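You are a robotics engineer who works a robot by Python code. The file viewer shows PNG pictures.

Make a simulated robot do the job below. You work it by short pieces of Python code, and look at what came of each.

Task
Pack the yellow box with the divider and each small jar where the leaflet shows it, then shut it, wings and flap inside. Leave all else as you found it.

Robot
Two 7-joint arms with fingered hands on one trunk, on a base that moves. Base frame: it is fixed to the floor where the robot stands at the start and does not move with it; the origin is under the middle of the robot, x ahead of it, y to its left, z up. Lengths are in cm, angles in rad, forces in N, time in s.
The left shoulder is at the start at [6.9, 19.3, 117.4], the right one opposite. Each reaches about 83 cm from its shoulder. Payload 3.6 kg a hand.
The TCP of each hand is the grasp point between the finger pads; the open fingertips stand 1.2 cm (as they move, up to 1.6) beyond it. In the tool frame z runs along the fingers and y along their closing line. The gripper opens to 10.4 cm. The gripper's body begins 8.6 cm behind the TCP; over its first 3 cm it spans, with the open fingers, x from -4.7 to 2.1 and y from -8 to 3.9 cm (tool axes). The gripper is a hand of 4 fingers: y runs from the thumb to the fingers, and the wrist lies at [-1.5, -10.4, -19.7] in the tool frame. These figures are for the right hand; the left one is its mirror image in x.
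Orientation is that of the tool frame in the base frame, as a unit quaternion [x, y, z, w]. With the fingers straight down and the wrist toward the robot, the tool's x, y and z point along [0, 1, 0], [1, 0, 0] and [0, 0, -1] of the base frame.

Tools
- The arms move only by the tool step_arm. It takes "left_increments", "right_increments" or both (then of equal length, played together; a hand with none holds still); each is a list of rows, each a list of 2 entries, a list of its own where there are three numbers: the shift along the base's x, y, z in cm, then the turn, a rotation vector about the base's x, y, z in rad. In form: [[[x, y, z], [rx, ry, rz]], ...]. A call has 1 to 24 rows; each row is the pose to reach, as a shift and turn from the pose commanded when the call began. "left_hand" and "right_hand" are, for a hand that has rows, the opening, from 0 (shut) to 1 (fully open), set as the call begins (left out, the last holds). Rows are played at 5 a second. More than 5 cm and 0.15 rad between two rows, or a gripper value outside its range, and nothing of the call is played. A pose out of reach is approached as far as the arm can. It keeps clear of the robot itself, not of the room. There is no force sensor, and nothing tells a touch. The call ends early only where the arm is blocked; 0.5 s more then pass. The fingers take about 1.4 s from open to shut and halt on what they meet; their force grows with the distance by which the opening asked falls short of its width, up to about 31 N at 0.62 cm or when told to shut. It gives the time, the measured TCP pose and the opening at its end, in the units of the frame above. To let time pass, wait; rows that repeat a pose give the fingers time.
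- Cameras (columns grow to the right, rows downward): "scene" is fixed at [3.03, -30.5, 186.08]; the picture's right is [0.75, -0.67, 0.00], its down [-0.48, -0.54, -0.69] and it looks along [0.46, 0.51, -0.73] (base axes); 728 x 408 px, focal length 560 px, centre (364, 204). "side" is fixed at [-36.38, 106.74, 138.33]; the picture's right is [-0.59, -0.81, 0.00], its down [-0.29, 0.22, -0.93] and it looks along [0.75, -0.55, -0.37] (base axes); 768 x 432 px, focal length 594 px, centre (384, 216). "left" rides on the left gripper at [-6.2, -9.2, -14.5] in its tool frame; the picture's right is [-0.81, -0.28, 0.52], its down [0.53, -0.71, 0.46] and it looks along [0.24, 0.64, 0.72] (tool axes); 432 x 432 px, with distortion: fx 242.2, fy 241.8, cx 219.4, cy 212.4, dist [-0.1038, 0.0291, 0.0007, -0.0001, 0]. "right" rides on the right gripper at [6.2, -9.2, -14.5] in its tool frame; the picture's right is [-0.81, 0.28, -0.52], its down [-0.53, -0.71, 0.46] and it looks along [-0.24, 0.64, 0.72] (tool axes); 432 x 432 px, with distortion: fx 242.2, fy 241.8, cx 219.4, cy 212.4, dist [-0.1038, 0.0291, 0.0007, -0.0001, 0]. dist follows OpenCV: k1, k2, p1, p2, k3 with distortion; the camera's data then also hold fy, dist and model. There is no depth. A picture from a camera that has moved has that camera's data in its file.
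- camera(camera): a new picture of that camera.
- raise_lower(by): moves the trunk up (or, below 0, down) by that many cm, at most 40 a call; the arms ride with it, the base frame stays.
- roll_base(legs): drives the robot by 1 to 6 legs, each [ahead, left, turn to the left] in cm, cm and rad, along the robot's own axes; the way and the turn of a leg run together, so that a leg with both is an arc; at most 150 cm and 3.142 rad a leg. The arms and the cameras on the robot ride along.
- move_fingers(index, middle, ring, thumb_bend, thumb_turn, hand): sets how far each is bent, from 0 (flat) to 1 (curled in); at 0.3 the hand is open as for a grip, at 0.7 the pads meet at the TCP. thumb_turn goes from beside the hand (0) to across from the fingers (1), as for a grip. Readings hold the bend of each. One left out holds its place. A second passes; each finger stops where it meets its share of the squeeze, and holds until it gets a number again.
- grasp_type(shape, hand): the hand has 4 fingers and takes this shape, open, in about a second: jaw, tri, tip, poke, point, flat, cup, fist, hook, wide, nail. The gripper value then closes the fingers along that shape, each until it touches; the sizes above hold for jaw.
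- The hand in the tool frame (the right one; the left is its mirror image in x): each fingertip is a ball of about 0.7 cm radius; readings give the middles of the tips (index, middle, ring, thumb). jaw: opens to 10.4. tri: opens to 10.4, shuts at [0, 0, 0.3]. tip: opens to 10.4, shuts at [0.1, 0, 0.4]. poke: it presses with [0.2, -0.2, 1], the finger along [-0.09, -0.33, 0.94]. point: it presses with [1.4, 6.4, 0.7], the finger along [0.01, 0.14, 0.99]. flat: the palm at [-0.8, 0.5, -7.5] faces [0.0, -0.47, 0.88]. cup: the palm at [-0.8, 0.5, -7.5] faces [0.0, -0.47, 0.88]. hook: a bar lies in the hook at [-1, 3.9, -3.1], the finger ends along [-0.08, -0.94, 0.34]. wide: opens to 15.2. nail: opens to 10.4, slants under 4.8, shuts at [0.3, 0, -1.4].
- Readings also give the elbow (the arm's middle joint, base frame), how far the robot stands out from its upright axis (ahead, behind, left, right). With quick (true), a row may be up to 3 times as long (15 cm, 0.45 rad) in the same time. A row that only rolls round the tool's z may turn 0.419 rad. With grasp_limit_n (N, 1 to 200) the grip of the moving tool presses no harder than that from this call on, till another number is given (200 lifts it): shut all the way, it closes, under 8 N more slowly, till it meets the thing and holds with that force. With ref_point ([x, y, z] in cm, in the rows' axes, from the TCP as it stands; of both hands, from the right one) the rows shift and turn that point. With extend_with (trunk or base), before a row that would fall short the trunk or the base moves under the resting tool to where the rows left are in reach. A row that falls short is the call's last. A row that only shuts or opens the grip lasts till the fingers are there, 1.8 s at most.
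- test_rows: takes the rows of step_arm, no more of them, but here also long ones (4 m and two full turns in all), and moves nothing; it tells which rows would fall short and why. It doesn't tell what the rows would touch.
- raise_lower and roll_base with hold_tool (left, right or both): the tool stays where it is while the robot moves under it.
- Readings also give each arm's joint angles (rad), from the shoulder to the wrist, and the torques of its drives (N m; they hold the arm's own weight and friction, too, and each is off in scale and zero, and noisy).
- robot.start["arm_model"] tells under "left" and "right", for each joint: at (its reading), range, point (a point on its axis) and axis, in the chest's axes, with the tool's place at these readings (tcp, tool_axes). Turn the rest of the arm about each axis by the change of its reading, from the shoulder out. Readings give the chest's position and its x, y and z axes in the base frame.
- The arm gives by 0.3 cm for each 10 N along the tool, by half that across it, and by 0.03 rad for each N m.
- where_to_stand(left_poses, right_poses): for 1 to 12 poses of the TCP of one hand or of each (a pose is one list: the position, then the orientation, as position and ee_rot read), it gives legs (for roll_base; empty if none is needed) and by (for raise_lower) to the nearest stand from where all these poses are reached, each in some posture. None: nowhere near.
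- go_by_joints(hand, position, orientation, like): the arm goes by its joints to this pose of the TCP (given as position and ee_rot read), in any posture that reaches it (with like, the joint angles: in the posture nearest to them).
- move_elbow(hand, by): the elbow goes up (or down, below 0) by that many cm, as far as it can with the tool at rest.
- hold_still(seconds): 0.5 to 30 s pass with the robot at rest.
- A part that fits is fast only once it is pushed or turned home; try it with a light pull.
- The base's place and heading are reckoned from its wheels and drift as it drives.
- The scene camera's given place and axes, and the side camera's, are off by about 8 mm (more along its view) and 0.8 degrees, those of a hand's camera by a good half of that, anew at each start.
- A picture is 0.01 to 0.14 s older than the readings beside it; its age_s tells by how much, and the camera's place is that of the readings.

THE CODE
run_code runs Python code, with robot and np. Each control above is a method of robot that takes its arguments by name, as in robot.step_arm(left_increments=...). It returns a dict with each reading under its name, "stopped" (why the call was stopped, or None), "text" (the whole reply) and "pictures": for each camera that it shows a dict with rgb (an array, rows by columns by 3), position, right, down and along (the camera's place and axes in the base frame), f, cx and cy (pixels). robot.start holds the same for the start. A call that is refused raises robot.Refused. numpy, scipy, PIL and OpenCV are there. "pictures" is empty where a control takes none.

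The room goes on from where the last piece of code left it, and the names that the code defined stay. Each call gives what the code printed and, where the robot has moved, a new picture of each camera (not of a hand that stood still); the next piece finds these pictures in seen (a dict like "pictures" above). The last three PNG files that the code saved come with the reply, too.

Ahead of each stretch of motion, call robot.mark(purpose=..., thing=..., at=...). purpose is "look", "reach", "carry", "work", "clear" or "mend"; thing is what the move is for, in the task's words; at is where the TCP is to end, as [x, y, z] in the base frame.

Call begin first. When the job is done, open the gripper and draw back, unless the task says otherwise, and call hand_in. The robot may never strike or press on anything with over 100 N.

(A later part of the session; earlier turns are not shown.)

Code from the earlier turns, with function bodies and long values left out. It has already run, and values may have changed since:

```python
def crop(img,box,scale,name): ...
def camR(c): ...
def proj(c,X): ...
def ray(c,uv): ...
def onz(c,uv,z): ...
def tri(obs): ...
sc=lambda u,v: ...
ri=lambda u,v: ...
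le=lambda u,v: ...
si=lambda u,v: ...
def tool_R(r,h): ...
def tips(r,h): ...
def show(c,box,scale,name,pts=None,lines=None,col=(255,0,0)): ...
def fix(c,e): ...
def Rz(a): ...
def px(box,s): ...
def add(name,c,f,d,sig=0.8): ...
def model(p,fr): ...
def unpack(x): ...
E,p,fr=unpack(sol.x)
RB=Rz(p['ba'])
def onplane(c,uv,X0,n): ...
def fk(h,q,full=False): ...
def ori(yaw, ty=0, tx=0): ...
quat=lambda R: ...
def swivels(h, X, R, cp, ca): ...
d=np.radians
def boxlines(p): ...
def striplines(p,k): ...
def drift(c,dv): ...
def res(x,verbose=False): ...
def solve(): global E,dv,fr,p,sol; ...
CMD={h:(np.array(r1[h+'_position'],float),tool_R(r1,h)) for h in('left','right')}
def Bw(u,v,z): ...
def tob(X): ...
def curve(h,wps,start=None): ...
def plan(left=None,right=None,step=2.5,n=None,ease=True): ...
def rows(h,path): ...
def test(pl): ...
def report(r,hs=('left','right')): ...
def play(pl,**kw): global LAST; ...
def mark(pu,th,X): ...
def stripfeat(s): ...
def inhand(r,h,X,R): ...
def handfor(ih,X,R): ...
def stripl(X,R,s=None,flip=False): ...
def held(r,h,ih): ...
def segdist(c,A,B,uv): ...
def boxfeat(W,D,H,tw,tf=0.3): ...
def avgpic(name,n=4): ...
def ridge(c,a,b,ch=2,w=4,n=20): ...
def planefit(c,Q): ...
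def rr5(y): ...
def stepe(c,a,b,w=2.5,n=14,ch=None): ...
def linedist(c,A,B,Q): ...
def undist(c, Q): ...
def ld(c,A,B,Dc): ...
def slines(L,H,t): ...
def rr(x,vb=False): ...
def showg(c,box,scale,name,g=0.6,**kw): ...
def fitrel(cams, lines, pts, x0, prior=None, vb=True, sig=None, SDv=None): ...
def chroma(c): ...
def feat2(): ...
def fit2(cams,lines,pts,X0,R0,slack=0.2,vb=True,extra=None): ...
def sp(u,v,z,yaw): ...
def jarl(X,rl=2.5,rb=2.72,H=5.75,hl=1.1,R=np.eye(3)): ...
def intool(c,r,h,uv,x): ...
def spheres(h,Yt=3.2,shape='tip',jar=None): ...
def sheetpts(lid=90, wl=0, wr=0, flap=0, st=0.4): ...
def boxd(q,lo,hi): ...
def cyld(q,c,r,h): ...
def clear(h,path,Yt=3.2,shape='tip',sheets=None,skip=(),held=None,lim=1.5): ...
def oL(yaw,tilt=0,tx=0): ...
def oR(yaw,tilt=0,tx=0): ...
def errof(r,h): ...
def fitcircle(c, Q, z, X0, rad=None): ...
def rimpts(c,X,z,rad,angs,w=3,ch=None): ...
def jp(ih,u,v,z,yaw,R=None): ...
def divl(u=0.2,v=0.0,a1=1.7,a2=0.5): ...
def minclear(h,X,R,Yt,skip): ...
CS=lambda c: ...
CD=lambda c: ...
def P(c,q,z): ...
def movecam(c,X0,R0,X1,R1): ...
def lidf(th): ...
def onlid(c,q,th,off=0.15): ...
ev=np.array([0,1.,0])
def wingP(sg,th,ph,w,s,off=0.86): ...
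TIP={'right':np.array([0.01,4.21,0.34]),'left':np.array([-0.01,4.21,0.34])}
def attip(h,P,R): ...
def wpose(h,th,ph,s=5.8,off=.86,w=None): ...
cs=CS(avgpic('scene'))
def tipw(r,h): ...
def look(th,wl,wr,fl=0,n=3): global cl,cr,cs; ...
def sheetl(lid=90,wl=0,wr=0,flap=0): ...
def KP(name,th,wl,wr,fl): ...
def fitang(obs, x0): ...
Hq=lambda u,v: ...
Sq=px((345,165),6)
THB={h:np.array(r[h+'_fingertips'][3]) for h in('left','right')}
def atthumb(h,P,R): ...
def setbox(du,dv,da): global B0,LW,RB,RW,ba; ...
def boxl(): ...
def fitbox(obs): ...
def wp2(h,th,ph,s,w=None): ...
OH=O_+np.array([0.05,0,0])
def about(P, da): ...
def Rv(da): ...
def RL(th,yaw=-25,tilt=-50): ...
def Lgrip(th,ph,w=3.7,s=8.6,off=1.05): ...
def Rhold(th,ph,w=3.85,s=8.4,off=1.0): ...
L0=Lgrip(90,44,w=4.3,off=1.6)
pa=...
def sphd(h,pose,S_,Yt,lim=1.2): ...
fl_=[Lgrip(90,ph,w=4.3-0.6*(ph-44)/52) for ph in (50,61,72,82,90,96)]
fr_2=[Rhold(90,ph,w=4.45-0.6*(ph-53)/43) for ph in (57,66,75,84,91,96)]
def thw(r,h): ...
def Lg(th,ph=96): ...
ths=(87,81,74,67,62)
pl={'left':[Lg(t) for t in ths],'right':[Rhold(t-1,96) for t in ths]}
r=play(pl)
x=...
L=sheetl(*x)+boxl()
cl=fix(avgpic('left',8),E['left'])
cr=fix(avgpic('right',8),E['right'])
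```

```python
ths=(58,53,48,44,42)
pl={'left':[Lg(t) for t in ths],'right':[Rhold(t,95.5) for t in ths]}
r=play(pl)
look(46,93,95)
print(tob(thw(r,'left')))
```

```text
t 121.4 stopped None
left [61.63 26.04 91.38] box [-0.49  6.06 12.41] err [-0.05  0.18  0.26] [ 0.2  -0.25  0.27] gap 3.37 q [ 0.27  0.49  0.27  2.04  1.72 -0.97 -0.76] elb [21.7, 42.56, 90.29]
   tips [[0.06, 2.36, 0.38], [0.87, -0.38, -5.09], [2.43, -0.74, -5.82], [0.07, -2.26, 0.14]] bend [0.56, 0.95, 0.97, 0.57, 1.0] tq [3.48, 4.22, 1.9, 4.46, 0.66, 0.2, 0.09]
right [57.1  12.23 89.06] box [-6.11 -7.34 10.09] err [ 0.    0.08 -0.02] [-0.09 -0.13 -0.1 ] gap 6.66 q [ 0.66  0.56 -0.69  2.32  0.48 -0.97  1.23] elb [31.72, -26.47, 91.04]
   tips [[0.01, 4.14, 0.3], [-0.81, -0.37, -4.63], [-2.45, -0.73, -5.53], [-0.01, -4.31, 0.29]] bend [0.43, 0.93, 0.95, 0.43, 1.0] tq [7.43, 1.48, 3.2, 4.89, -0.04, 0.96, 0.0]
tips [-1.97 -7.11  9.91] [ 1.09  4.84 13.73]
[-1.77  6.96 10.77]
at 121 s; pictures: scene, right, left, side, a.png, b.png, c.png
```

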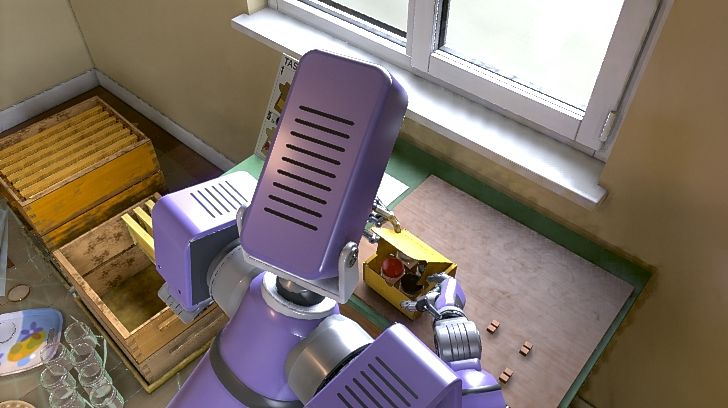

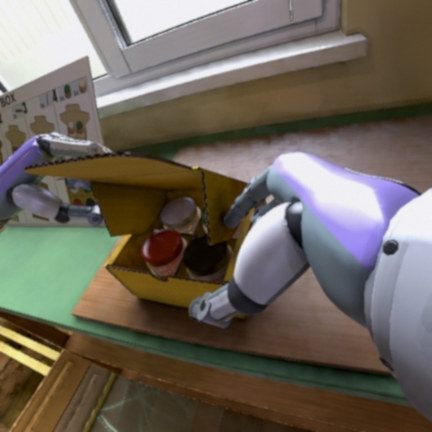

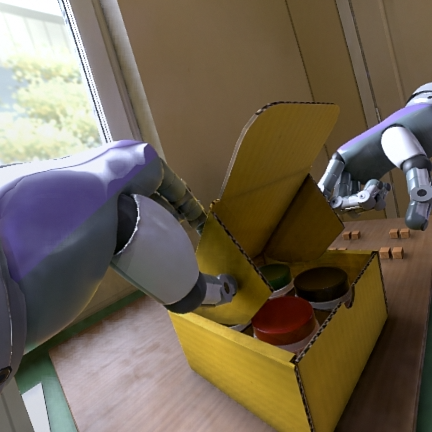

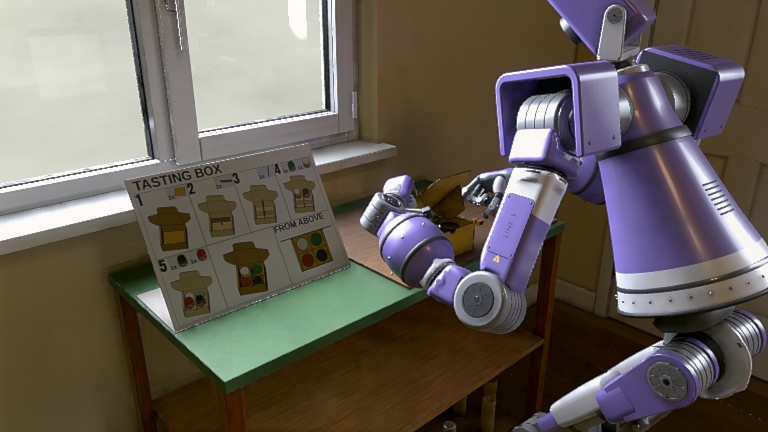

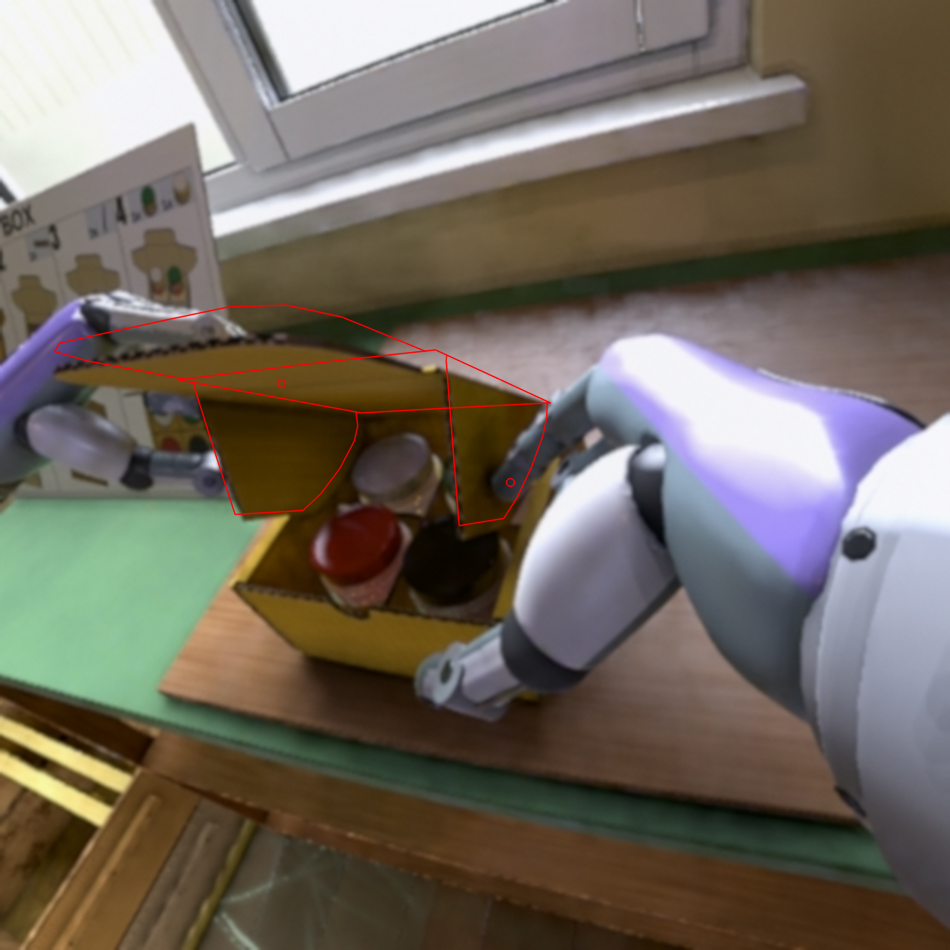

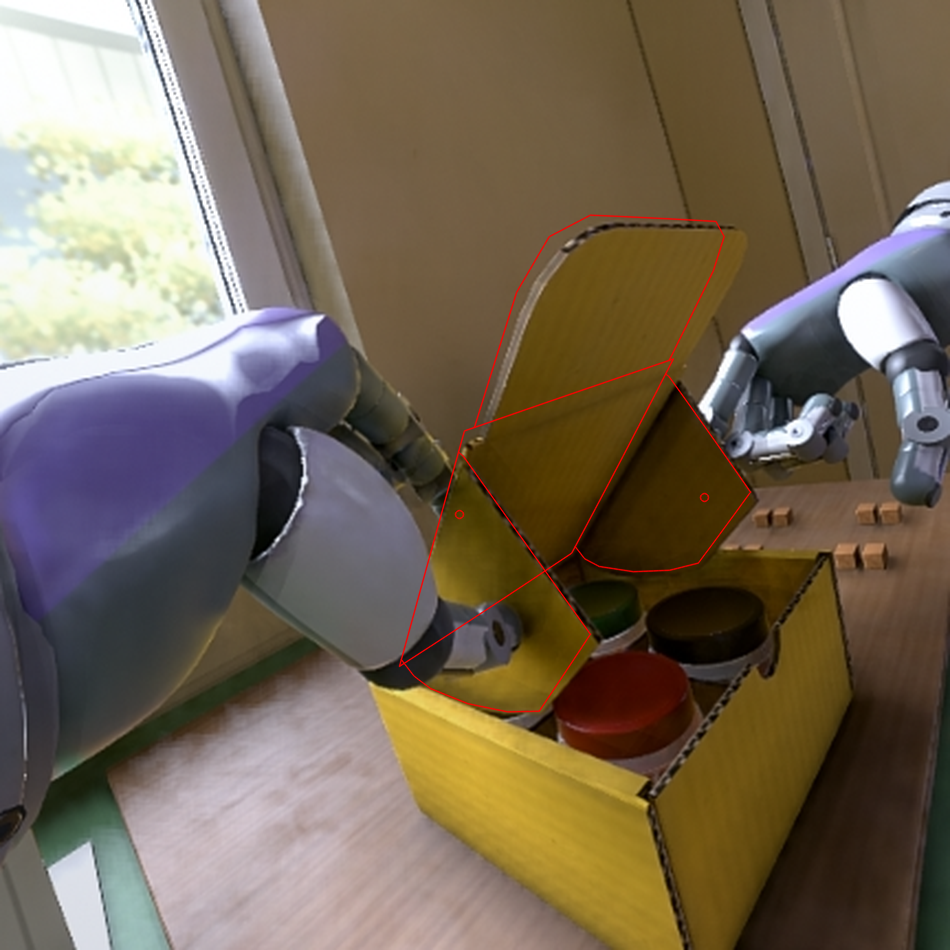

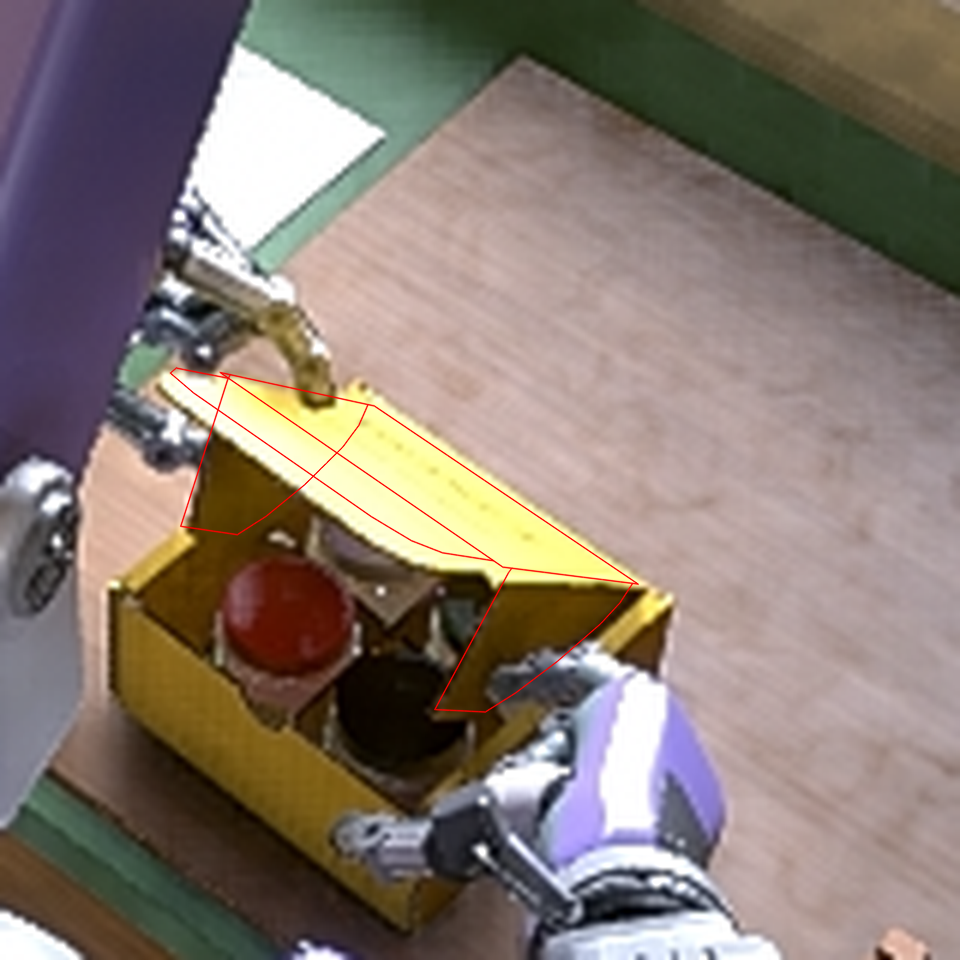

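```python
x=fitang([(cl,'Lt',Hq(597,641)),(cl,'lidL',Hq(473,441)),(cl,'lidR',Hq(684,367)),(cl,'Rt',Hq(756,497)),
 (cr,'lidR',Hq(435,369)),(cr,'Rt',Hq(461,536)),(cr,'Lt',Hq(244,519)),(cs,'lidR',Sq(500,584)),(cl,'fL',Hq(610,226)),(cr,'fR',Hq(280,340))],[44,95,96,2])
TH=x[0]
def flapP(th,ph,f,v,off=0.88):
    e1,n=lidf(th);a=d(ph);ef=e1*np.cos(a)+n*np.sin(a);nf=n*np.cos(a)-e1*np.sin(a)
    return OH+13.4*e1+f*ef-off*nf+v*ev
TIP['right']=np.array([0.0,2.3,0.36])
def RF(ph): return oR(-5-30*np.clip(ph/108,0,1),-50)
def Rflap(th,ph,f,v=-2.5,off=.88): return attip('right',flapP(th,ph,f,v,off),RF(ph))
F0=Rflap(TH,0,5.5,off=1.6);print(tob(F0[0]))
pa=plan(right=[(Bw(-6.2,-9.3,11.3),oR(0,-50)),(Bw(-7.0,-10.0,17.5),oR(-2,-50)),(Bw(-7.6,-7.6,22.0),oR(-4,-50)),(Bw(-7.8,-4.5,22.3),oR(-5,-50)),F0],step=2.5)
S_=sheetpts(TH,88,88,2);print(len(pa['right']))
clear('right',pa['right'][:3],Yt=3.8,sheets=S_,lim=3);clear('right',pa['right'][2:],Yt=2.4,sheets=S_,lim=3)
sw=[(TH,ph,5.5-1.3*ph/108) for ph in (3,30,60,90,108)]+[(35,108,4.1),(25,108,4.0)]
for a in sw: sphd('right',Rflap(*a),sheetpts(a[0],88,88,a[1]),2.3)
test({'right':pa['right']+[Rflap(*a) for a in sw]})
cp=np.array(r['chest position']);ca=np.array(r['chest axes']).T
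for a in (sw[0],sw[2],sw[4],sw[-1]):
    X,R=Rflap(*a);print([(round(e,2),q.round(2)) for e,q,_ in swivels('right',X,R,cp,ca)][1], (X+R@[-1.5,-10.4,-19.7]).round(1),tob(X+R@[6.2,-9.2,-14.5]))
X,R=CMD['left'];print('left cam',tob(X+R@[-6.2,-9.2,-14.5]),'wrist',tob(X+R@[1.5,-10.4,-19.7]))
```

```text
[43.7 95.9 94.4  0.4] [ 0.13  0.06  0.03  0.09 -0.18 -0.01 -0.06  0.19  0.07 -0.14  0.11 -0.06 -0.03  0.11 -0.11 -0.17  0.08  0.06 -1.41 -0.06]
[-7.96 -2.57 21.61]
8
right {'lid': (2.42, 'itip', 2), 'flap': (2.86, 'itip', 2), 'wingR': (1.3, 'itip', 0)}
right {'lid': (2.78, 'itip', 0), 'flap': (0.51, 'rPIP', 5), 'wingR': (2.71, 'itip', 0)}
right {'itip-flap': 0.16, 'iDIP-flap': 1.11, 'mPIP-flap': 0.5, 'rPIP-flap': 0.34}
right {'itip-flap': 0.16, 'iDIP-flap': 1.1, 'mPIP-flap': 1.05, 'rPIP-flap': 0.59}
right {'itip-flap': 0.12, 'iDIP-flap': 0.89}
right {'itip-flap': 0.02, 'iDIP-flap': 0.53}
right {'itip-flap': -0.06, 'iDIP-flap': 0.27}
right {'itip-flap': -0.08, 'iDIP-flap': 0.1}
right {'itip-flap': -0.1, 'iDIP-flap': -0.11, 'iPIP-flap': 0.86}
right hand would fall short: row 4, 5, 6, 7, 8, 9, 10, 11, 12, 13 (row 4: joint 4 at its end (1 is at the shoulder); short by 0.5 cm and 0.0 rad; another posture of the arm reaches the last pose; with extend_with the robot looks for a place from which the rows are in reach)
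right fingertips at the last pose, as now bent (base frame): [[57.8, 16.1, 88.0], [51.6, 14.7, 90.6], [50.5, 13.3, 89.8], [50.5, 20.4, 88.0]]
(np.float64(1.37), array([ 0.66, -0.03, -0.58,  2.49,  0.23, -1.64,  1.08])) [ 43.4   1.  111.4] [-18.54  -8.69  34.95]
(np.float64(0.86), array([ 1.02,  0.34, -1.29,  2.49, -0.19, -1.64,  2.  ])) [ 38.3   5.  106.6] [-21.03  -5.13  30.22]
(np.float64(0.0), array([ 0.55,  0.09, -1.05,  2.36, -0.59, -1.52,  1.71])) [ 38.2   9.5 103.7] [-19.06  -1.96  27.32]
(np.float64(0.0), array([ 0.48,  0.16, -1.08,  2.3 , -0.65, -1.39,  1.81])) [37.   9.4 99.7] [-20.27  -1.96  23.25]
left cam [-14.48  16.22  17.6 ] wrist [-10.78  24.83  17.89]
at 121 s; pictures: scene, side
```

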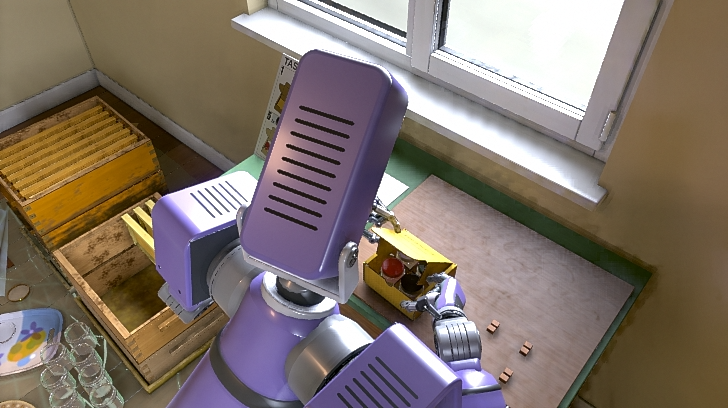

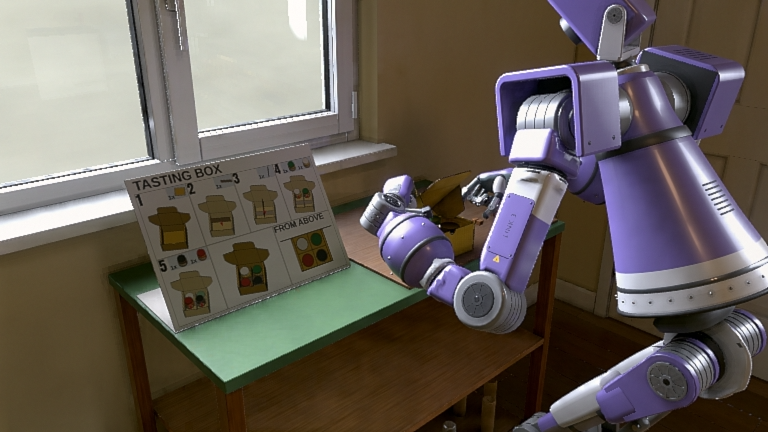

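```python
THB['right']=np.array([0.0,-2.72,0.3])
def RT(th,ph,tilt=-50,yaw=6): return Rv((TH-th)+28*np.clip(ph/108,0,1)**1.5)@oR(yaw,tilt)
def Rflap(th,ph,f,v=-4.3,off=.92,**k): return atthumb('right',flapP(th,ph,f,v,off),RT(th,ph,**k))
sw=[(TH,ph,5.35-1.2*ph/108) for ph in (3,30,60,90,108)]+[(35,108,4.15),(23,108,4.15)]
for tl,yw,v in((-50,0,-4.5),(-40,0,-4.3),(-30,0,-4.0),(-60,0,-4.5)):
    print(tl,yw,v)
    for a in sw[:5]: sphd('right',Rflap(*a,v=v,tilt=tl,yaw=yw),sheetpts(a[0],88,88,a[1]),2.7,lim=0.9)
    for a in (sw[0],sw[2],sw[4],sw[-1]):
        X,R=Rflap(*a,v=v,tilt=tl,yaw=yw);print('  ',[(round(float(e),2),q.round(2)) for e,q,_ in swivels('right',X,R,cp,ca)][1], (X+R@[-1.5,-10.4,-19.7]).round(1),tob(X+R@[6.2,-9.2,-14.5]))
```

```text
-50 0 -4.5
right {'ttip-flap': -0.16, 'tIP-flap': 0.14}
right {'ttip-flap': -0.15, 'tIP-flap': 0.6}
right {'itip-lid': 0.13, 'itip-flap': 0.09, 'ttip-flap': -0.13}
right {'itip-lid': -0.22, 'itip-flap': 0.6, 'iDIP-lid': 0.57, 'iDIP-flap': 0.69, 'ttip-flap': -0.11, 'mPIP-lid': 0.71}
right {'itip-lid': 0.12, 'iDIP-lid': 0.83, 'ttip-flap': -0.08, 'mPIP-lid': 0.48, 'mPIP-flap': 0.87, 'mPIP-wingR': 0.65}
   (0.0, array([ 0.77,  0.06, -0.42,  2.37,  0.5 , -1.56,  0.99])) [ 50.4  -1.8 111.2] [-12.72 -11.85  34.83]
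   (0.0, array([ 0.52,  0.16, -0.48,  2.4 ,  0.39, -1.18,  0.82])) [ 46.9  -2.1 104.9] [-16.75 -11.85  28.66]
   (0.0, array([ 0.44,  0.29, -0.55,  2.29,  0.33, -0.69,  0.7 ])) [46.6 -2.1 98.8] [-17.83 -11.85  22.63]
   (0.0, array([ 0.32,  0.39, -0.65,  2.09, -0.03, -0.03,  0.77])) [43.8 -2.3 89.3] [-21.71 -11.85  12.87]
-40 0 -4.3
right {'ttip-flap': -0.16, 'tIP-flap': 0.34}
right {'ttip-flap': -0.15, 'tIP-flap': 0.83}
right {'itip-lid': 0.1, 'itip-flap': 0.06, 'ttip-flap': -0.13}
right {'itip-lid': -0.24, 'itip-flap': 0.62, 'iDIP-lid': 0.62, 'iDIP-flap': 0.7, 'ttip-flap': -0.11, 'mPIP-lid': 0.63, 'mPIP-flap': 0.77}
right {'itip-lid': 0.11, 'iDIP-lid': 0.87, 'ttip-flap': -0.08, 'mPIP-lid': 0.09, 'mPIP-flap': 0.4, 'mPIP-wingR': 0.61}
   (0.0, array([ 0.9 ,  0.07, -0.53,  2.36,  0.41, -1.72,  1.04])) [ 50.2   0.7 113.9] [-12.72  -9.06  35.89]
   (0.0, array([ 0.65,  0.17, -0.61,  2.43,  0.21, -1.37,  0.91])) [ 46.2   0.4 107.5] [-16.96  -9.06  29.7 ]
   (0.0, array([ 0.5 ,  0.27, -0.66,  2.35,  0.03, -0.89,  0.83])) [ 45.2   0.3 101.1] [-18.33  -9.06  23.56]
   (0.0, array([ 0.3 ,  0.37, -0.72,  2.16, -0.75, -0.25,  1.31])) [41.6 -0.  91. ] [-22.51  -9.06  13.56]
-30 0 -4.0
right {'ttip-flap': -0.16, 'tIP-flap': 0.52}
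right {'ttip-flap': -0.15}
right {'itip-lid': 0.08, 'itip-flap': 0.05, 'ttip-flap': -0.13}
right {'itip-lid': -0.24, 'itip-flap': 0.66, 'iDIP-lid': 0.66, 'iDIP-flap': 0.71, 'ttip-flap': -0.11, 'mPIP-lid': 0.78, 'mPIP-flap': 0.71}
right {'itip-lid': 0.1, 'iDIP-lid': 0.89, 'ttip-flap': -0.08, 'mPIP-lid': -0.0, 'mPIP-flap': 0.03, 'mPIP-wingR': 0.77}
   (0.0, array([ 1.03,  0.04, -0.64,  2.32,  0.33, -1.88,  1.05])) [ 49.9   3.7 116.1] [-12.72  -6.03  36.48]
   (0.0, array([ 0.79,  0.15, -0.76,  2.43,  0.07, -1.58,  0.97])) [ 45.5   3.3 109.6] [-17.08  -6.03  30.28]
   (0.0, array([ 0.63,  0.27, -0.83,  2.37, -0.2 , -1.12,  0.96])) [ 43.9   3.2 103.1] [-18.61  -6.03  24.09]
   (0.0, array([ 0.34,  0.35, -0.86,  2.2 , -0.93, -0.52,  1.32])) [39.7  2.8 92.5] [-22.95  -6.03  13.96]
-60 0 -4.5
right {'ttip-flap': -0.16, 'tIP-flap': -0.09}
right {'ttip-flap': -0.15, 'tIP-flap': 0.35}
right {'itip-lid': 0.15, 'itip-flap': 0.11, 'ttip-flap': -0.13, 'tIP-flap': 0.68}
right {'itip-lid': -0.2, 'itip-flap': 0.58, 'iDIP-lid': 0.53, 'iDIP-flap': 0.69, 'iDIP-wingR': 0.81, 'ttip-flap': -0.11, 'tIP-flap': 0.84, 'mPIP-lid': 0.78}
right {'itip-lid': 0.14, 'iDIP-lid': 0.79, 'ttip-flap': -0.08, 'tIP-flap': 0.87, 'mPIP-lid': 0.72, 'mPIP-wingR': 0.66}
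   (0.0, array([ 0.64,  0.03, -0.33,  2.35,  0.6 , -1.4 ,  0.93])) [ 50.5  -3.6 108.2] [-12.72 -14.22  33.34]
   (0.0, array([ 0.46,  0.21, -0.42,  2.35,  0.59, -0.97,  0.78])) [ 47.7  -3.8 101.9] [-16.45 -14.22  27.19]
   (0.0, array([ 0.51,  0.44, -0.61,  2.19,  0.51, -0.43,  0.76])) [48.2 -3.8 96.1] [-17.13 -14.22  21.31]
   (0.0, array([ 0.44,  0.49, -0.73,  1.98,  0.04,  0.16,  0.92])) [46.2 -3.9 87.3] [-20.59 -14.22  11.88]
at 121 s; pictures: none, as the robot has not moved
```

```python
THB['right']=np.array([0.0,-3.38,0.27]);TIP['right']=np.array([0.0,3.28,0.39]);DD=6.66
def RT(th,ph): return Rv((TH-th)+8*np.clip(ph/108,0,1))@oR(0,-51)
def lidco(P,th):
    e1,n=lidf(th);q=P-OH;return np.array([q@e1,q@n,q[1]])
def Rflap(th,ph,f=None,v=-4.65,off=.92):
    R=RT(th,ph)
    if f is None:
        f=5.35-1.15*ph/108
        for k in range(40):
            X,_=atthumb('right',flapP(th,ph,f,v,off),R)
            if lidco(tob(X+R@TIP['right']),th)[1]<=-0.9: break
            f-=0.03
    return atthumb('right',flapP(th,ph,f,v,off),R)
F0=Rflap(TH,0,5.4,off=1.7);print(tob(F0[0]))
R00=CMD['right'][1]
pa=plan(right=[(Bw(-5.9,-9.2,11.5),R00),(Bw(-4.3,-9.8,17.3),R00),(Bw(-2.9,-7.8,21.4),F0[1]),F0],step=2.4)
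S_=sheetpts(TH,88,88,1);print(len(pa['right']))
clear('right',pa['right'],Yt=3.5,sheets=S_,lim=3)
sw=[(TH,ph) for ph in (3,30,50,70,90,108)]+[(35,108),(23,108)]
for a in sw:
    X,R=Rflap(*a);print(a,'T',lidco(tob(X+R@THB['right']),a[0]).round(2),'I',lidco(tob(X+R@TIP['right']),a[0]).round(2));sphd('right',(X,R),sheetpts(a[0],88,88,a[1]),3.33,lim=.9)
test({'right':pa['right']+[Rflap(*a) for a in sw]})
```

```text
[-2.13 -4.86 21.55]
7
right {'lid': (2.08, 'itip', 2), 'flap': (0.37, 'ttip', 5), 'wingR': (1.21, 'itip', 0)}
(np.float64(43.74457655827245), 3) T [18.76 -0.64 -4.65] I [13.91 -5.21 -4.56]
right {'ttip-flap': -0.15, 'tIP-flap': 0.16}
(np.float64(43.74457655827245), 30) T [18.22  1.72 -4.65] I [13.53 -3.02 -4.56]
right {'ttip-flap': -0.14, 'tIP-flap': 0.63}
(np.float64(43.74457655827245), 50) T [17.2   3.1  -4.65] I [12.64 -1.76 -4.56]
right {'ttip-flap': -0.13, 'tIP-flap': 0.88}
(np.float64(43.74457655827245), 70) T [15.84  4.01 -4.65] I [11.41 -0.96 -4.56]
right {'itip-lid': 0.27, 'ttip-flap': -0.11, 'mPIP-lid': 0.8}
(np.float64(43.74457655827245), 90) T [14.32  4.18 -4.65] I [10.02 -0.9  -4.56]
right {'itip-lid': 0.2, 'ttip-flap': -0.09, 'mPIP-lid': 0.63, 'mPIP-wingR': 0.63}
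(np.float64(43.74457655827245), 108) T [12.98  4.28 -4.65] I [ 8.79 -0.9  -4.56]
right {'itip-lid': 0.2, 'ttip-flap': -0.07, 'tIP-flap': 0.84, 'mPIP-lid': 0.62, 'mPIP-wingR': 0.62}
(35, 108) T [12.98  4.28 -4.65] I [ 8.79 -0.9  -4.56]
right {'itip-lid': 0.2, 'ttip-flap': -0.08, 'tIP-flap': 0.84, 'mPIP-lid': 0.62, 'mPIP-wingR': 0.62}
(23, 108) T [12.98  4.28 -4.65] I [ 8.79 -0.9  -4.56]
right {'itip-lid': 0.19, 'ttip-flap': -0.08, 'tIP-flap': 0.83, 'mPIP-lid': 0.62, 'mPIP-wingR': 0.62}
every row is in reach
right fingertips at the last pose, as now bent (base frame): [[62.9, 15.5, 90.9], [58.0, 10.7, 90.9], [58.2, 9.0, 90.1], [55.4, 14.9, 86.8]]
at 121 s; pictures: scene, side
```

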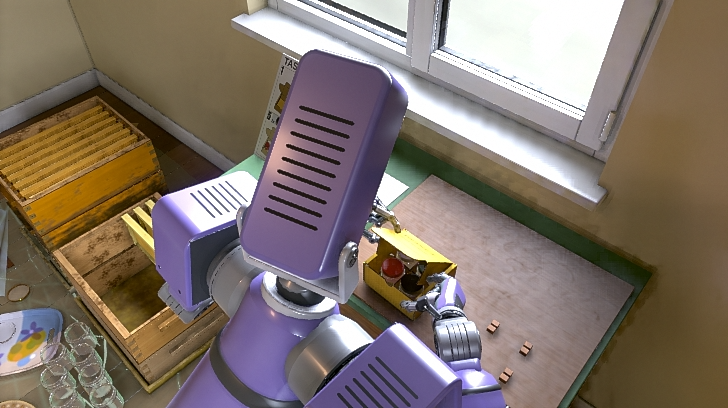

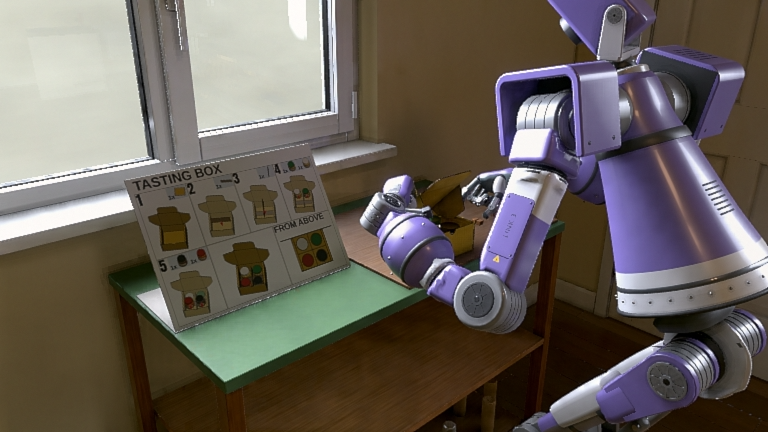

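```python
pa=plan(right=[(Bw(-5.9,-9.2,11.5),R00),(Bw(-4.3,-9.9,17.3),R00),(Bw(-2.8,-8.0,21.7),F0[1]),F0],step=2.2)
mark('reach','flap of the yellow box',F0[0])
r=play(pa,right_hand=0.5)
print(r['right_fingertips'])
mark('work','flap of the yellow box',Rflap(TH,108)[0])
r=play({'right':[Rflap(TH,ph) for ph in (2,14,27,40)]})
look(TH,95,88,40)
print(lidco(tob(thw(r,'right')),TH),r['left_fingertips'],r['left_finger_gap'])
```

```text
t 123.5 stopped None
right [ 60.84  15.11 100.52] box [-2.15 -4.77 21.55] err [-0.03  0.09  0.  ] [-0.04 -0.06  0.04] gap 5.14 q [ 1.04  0.42 -0.68  2.33  0.64 -1.3   1.38] elb [42.16, -22.25, 93.7]
   tips [[0.02, 3.29, 0.42], [-0.92, -0.45, -4.78], [-2.48, -0.69, -5.49], [0.0, -3.39, 0.28]] bend [0.5, 0.93, 0.95, 0.5, 1.0] tq [10.43, 0.53, 4.48, 3.72, -0.41, 0.84, 0.06]
[[0.02, 3.29, 0.42], [-0.92, -0.45, -4.78], [-2.48, -0.69, -5.49], [0.0, -3.39, 0.28]]
t 124.8 stopped None
right [58.69 14.79 97.22] box [-4.32 -4.91 18.25] err [-0.05 -0.06  0.25] [-0.   -0.29 -0.22] gap 5.14 q [ 0.89  0.48 -0.73  2.38  0.49 -1.18  1.36] elb [38.02, -23.89, 91.9]
   tips [[0.02, 3.29, 0.42], [-0.92, -0.45, -4.78], [-2.48, -0.69, -5.49], [0.11, -3.32, 0.31]] bend [0.5, 0.93, 0.95, 0.5, 1.0] tq [8.34, 1.85, 3.72, 3.75, -0.37, 0.56, -0.12]
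tips [-1.02 -4.59 18.19] [ 1.11  4.55 13.55]
[17.96  2.24 -4.59] [[0.03, 2.55, 0.46], [0.9, -0.37, -4.73], [2.53, -0.72, -5.61], [0.12, -3.03, 0.21]] 4.18
at 125 s; pictures: scene, right, left, side, a.png, b.png, c.png
```

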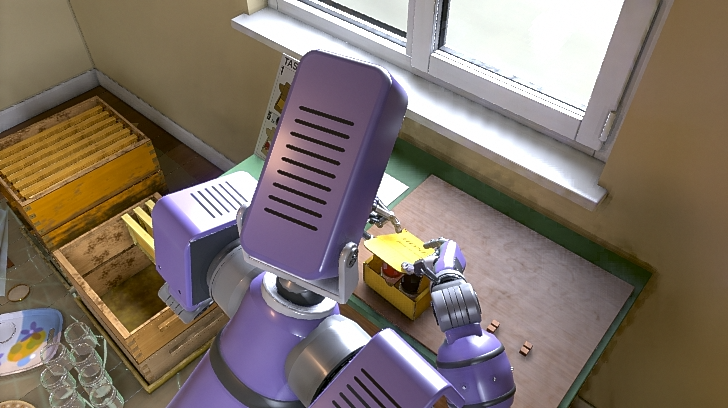

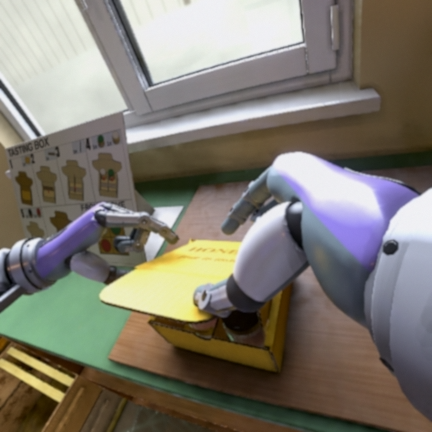

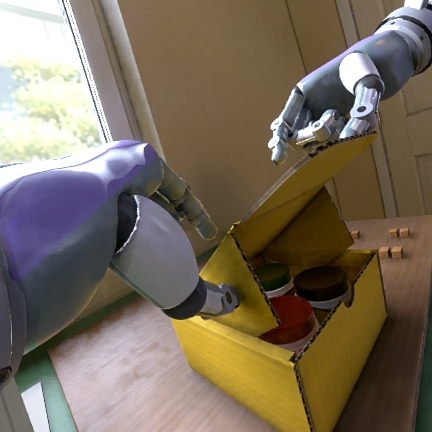

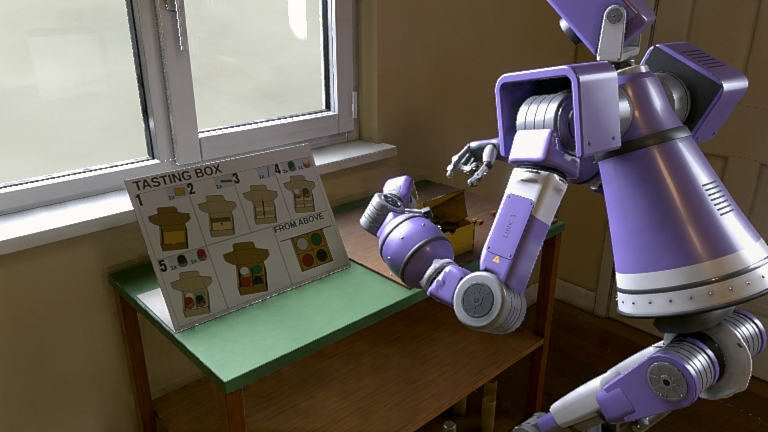

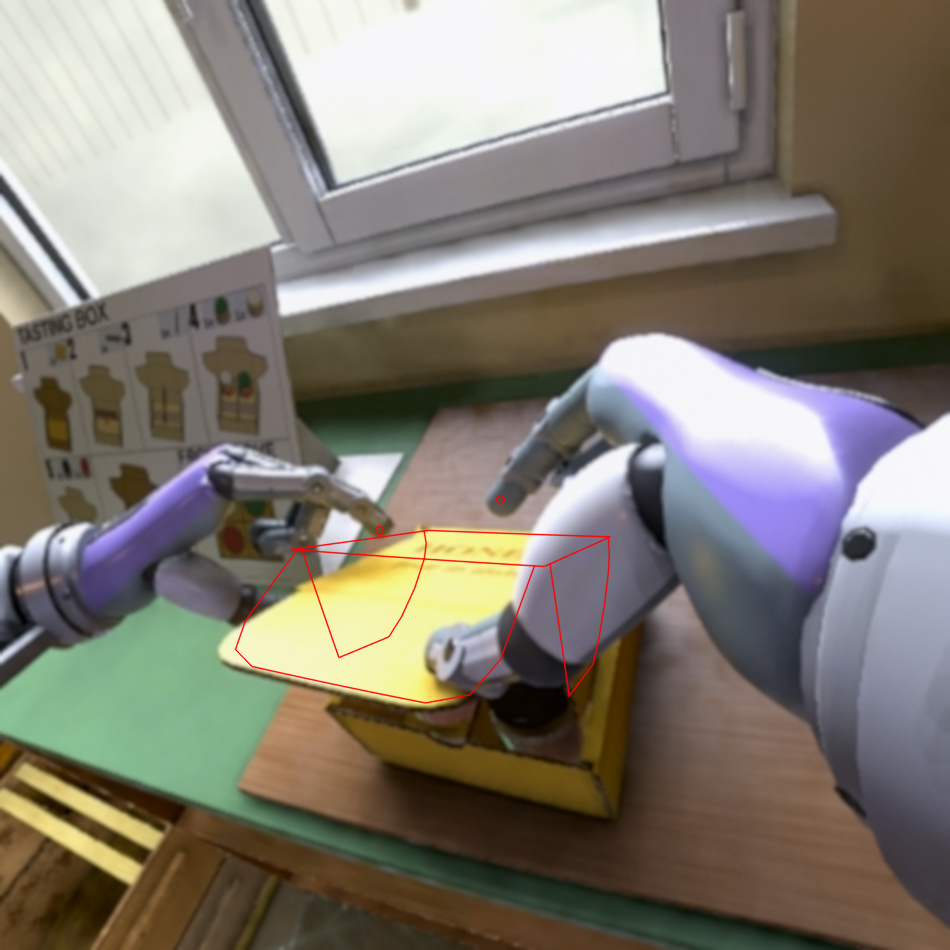

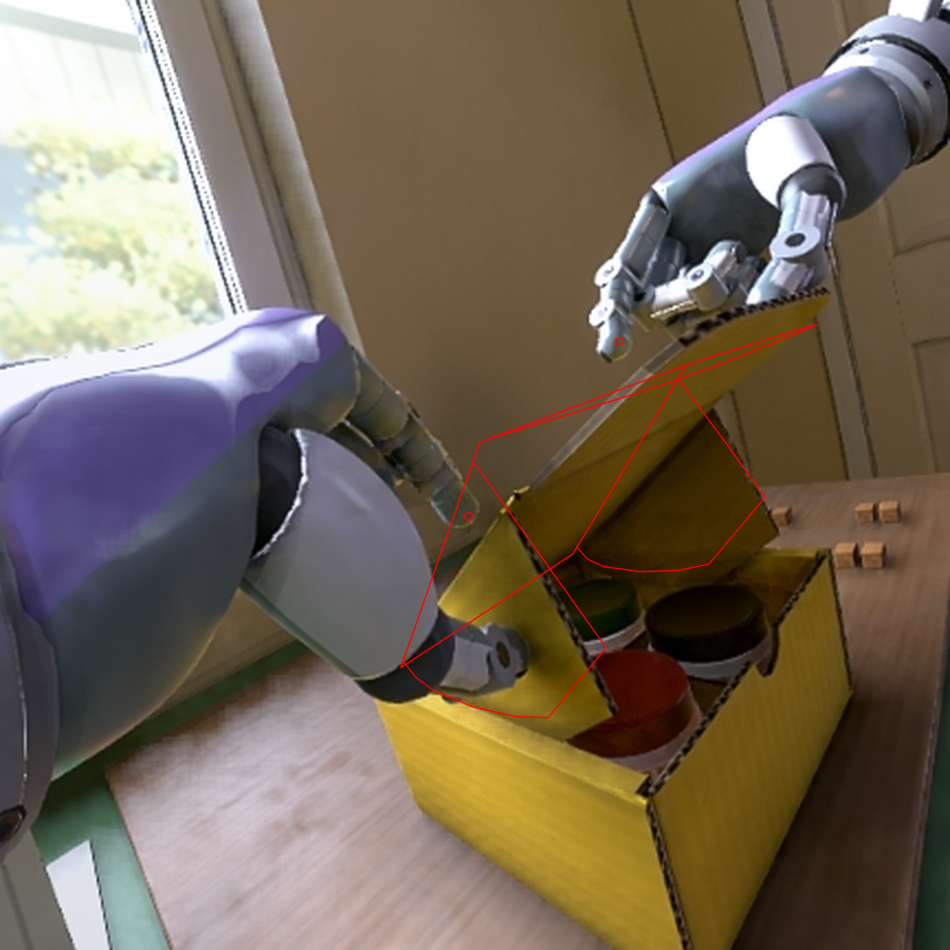

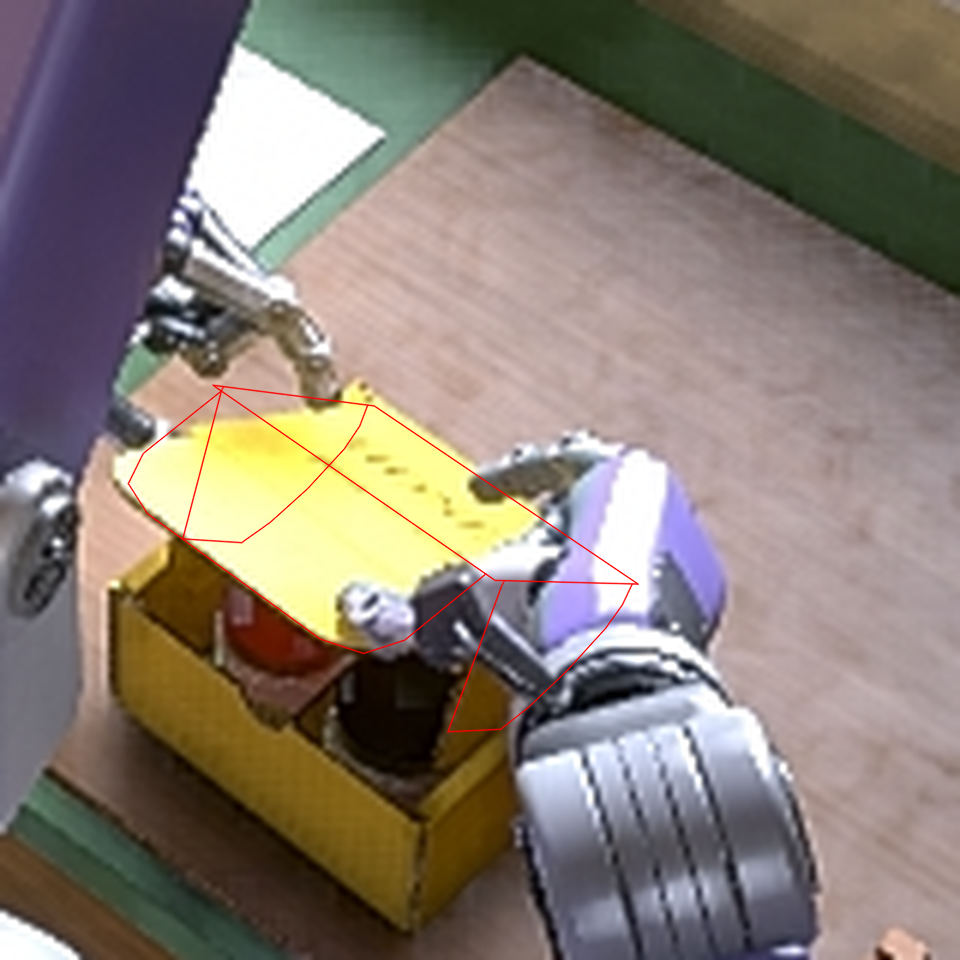

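```python
cl=fix(avgpic('left',6),E['left']);cr=fix(avgpic('right',6),E['right'])
x=fitang([(cl,'Lt',Hq(617,715)),(cl,'lidL',Hq(517,494)),(cl,'Rt',Hq(778,533)),(cr,'lidL',Hq(297,588)),(cr,'fL',Hq(240,672)),(cr,'fR',Hq(440,707)),(cl,'fR',Hq(822,291)),(cl,'fL',Hq(700,327))],[35,97,88,8])
L=sheetl(*x)+boxl()
showg(cl,(150,100,410,400),3.2,'a.png',g=.6,lines=L)
showg(cr,(70,190,310,390),4,'b.png',g=.8,lines=L)
showg(cl,(225,235,365,375),7,'c.png',g=.5)
print('L thumb',tob(thw(r,'left')),lidco(tob(thw(r,'left')),x[0]),'L index',lidco(tob(tipw(r,'left')),x[0]),'R thumb',tob(thw(r,'right')),lidco(tob(thw(r,'right')),x[0]))
```

```text
[35.8 89.5 88.5  9.1] [-0.05 -0.05  0.1  -0.11 -0.04 -0.03 -0.14 -0.13 -0.41 -0.28 -1.04 -0.09  0.18  0.06  0.9  -0.26]
L thumb [-2.27  7.13  9.93] [9.06 3.1  7.13] L index [ 8.44 -1.81  4.55] R thumb [-7.63 -4.59 17.95] [18.1  -0.28 -4.59]
at 125 s; pictures: a.png, b.png, c.png
```

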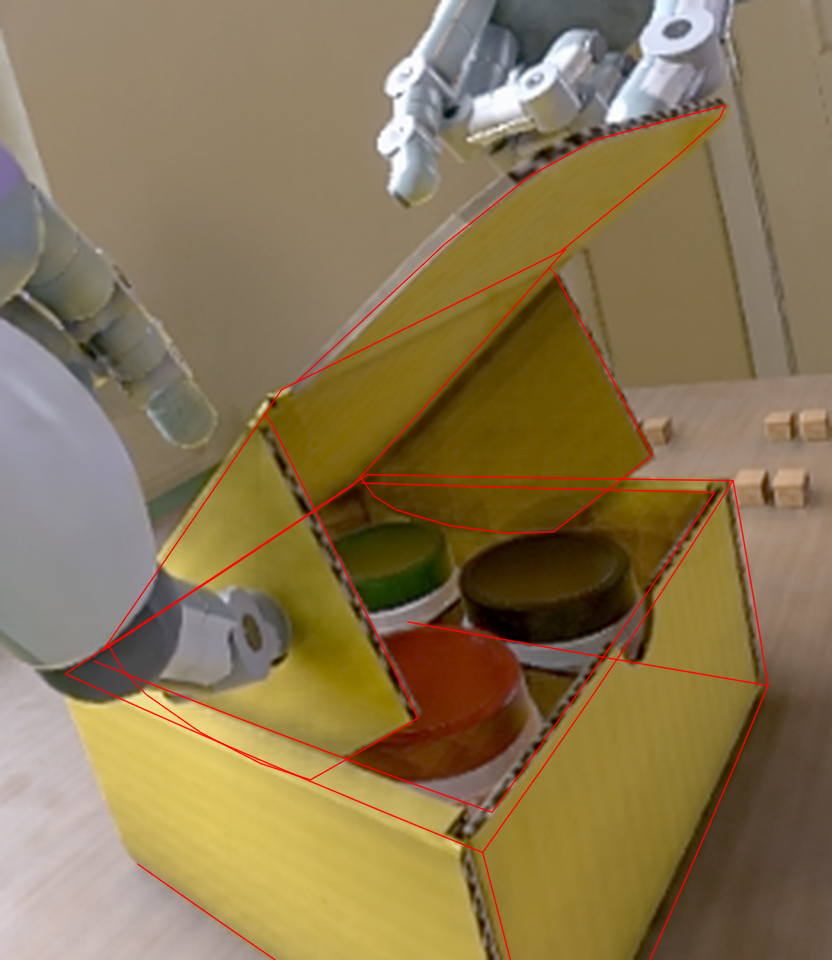

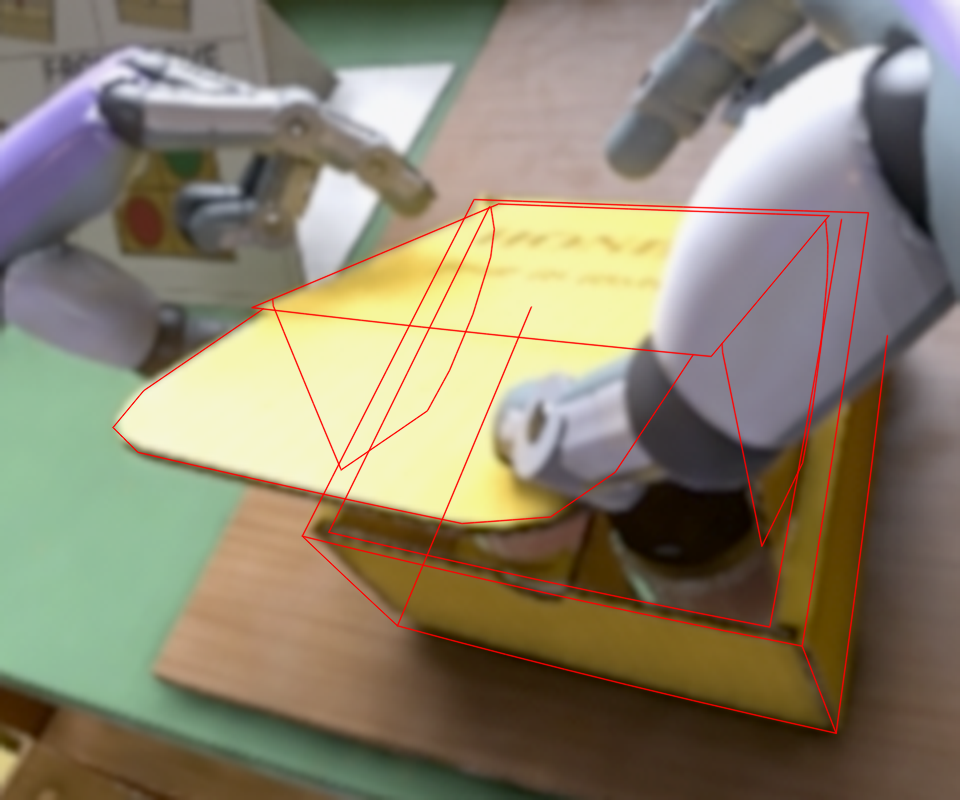

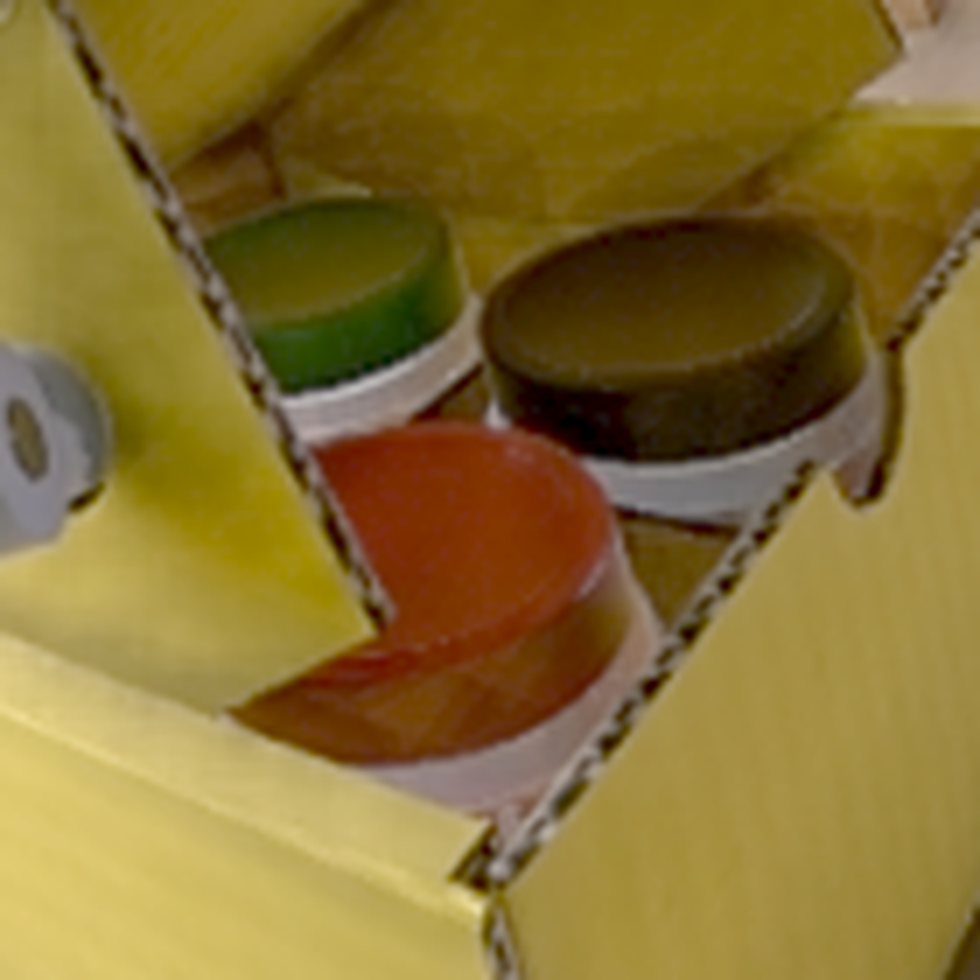

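```python
T1=31.0
def RT(th,ph): return Rv(3+(TH-T1+8-3)*np.clip((ph-9)/85,0,1)+(T1-th))@oR(0,-51)
XL,RL_=CMD['left']
PL_=[(XL+RB@np.array([-.36*t,-.35*min(1,t*2.5),-.72*t]),RL_) for t in (.25,.6,.9,1,1)]
PR_=[(lambda X,R:(X+RB@[0,0,-.1],R))(*Rflap(th,ph,f)) for th,ph,f in ((34.8,10,4.8),(32.8,12,4.95),(31.3,18,5.0),(T1,28,4.95),(T1,40,4.85))]
print([tob(p[0]).round(2) for p in PR_],tob(CMD['right'][0]))
test({'right':PR_+[Rflap(T1,ph) for ph in (60,80,95,108)]+[Rflap(23,108)]})
r=play({'left':PL_,'right':PR_})
look(T1,97,88,40)
print(lidco(tob(thw(r,'right')),T1),lidco(tob(thw(r,'left')),T1))
```

```text
[array([-4.69, -4.86, 17.68]), array([-5.29, -4.86, 17.2 ]), array([-5.85, -4.86, 16.5 ]), array([-6.15, -4.86, 15.71]), array([-6.21, -4.86, 14.83])] [-4.27 -4.86 18.  ]
every row is in reach
right fingertips at the last pose, as now bent (base frame): [[62.1, 15.5, 90.4], [58.0, 10.7, 90.8], [58.3, 9.0, 90.0], [56.2, 15.0, 87.3]]
t 126.2 stopped None
left [61.35 25.7  90.51] box [-0.79  5.75 11.54] err [0.   0.22 0.11] [ 0.35 -0.2   0.23] gap 3.99 q [ 0.26  0.48  0.26  2.04  1.72 -0.96 -0.78] elb [20.92, 42.08, 89.96]
   tips [[0.03, 2.55, 0.46], [0.9, -0.37, -4.73], [2.53, -0.72, -5.61], [0.01, -2.79, 0.33]] bend [0.55, 0.93, 0.95, 0.55, 1.0] tq [4.46, 4.14, 2.22, 5.58, 1.06, 0.55, 0.22]
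right [56.79 14.91 94.01] box [-6.2  -4.64 15.04] err [-0.01  0.22  0.21] [-0.06  0.15  0.23] gap 5.16 q [ 0.73  0.53 -0.78  2.41  0.31 -0.99  1.3 ] elb [33.41, -25.1, 90.61]
   tips [[0.02, 3.29, 0.42], [-0.92, -0.45, -4.78], [-2.48, -0.69, -5.49], [0.11, -3.32, 0.31]] bend [0.5, 0.93, 0.95, 0.5, 1.0] tq [5.59, 2.16, 2.65, 3.69, -0.22, 0.38, -0.18]
tips [-2.92 -4.29 15.32] [ 0.89  4.37 12.94]
[17.76  2.22 -4.35] [9.14 2.83 6.71]
at 126 s; pictures: scene, right, left, side, a.png, b.png, c.png
```

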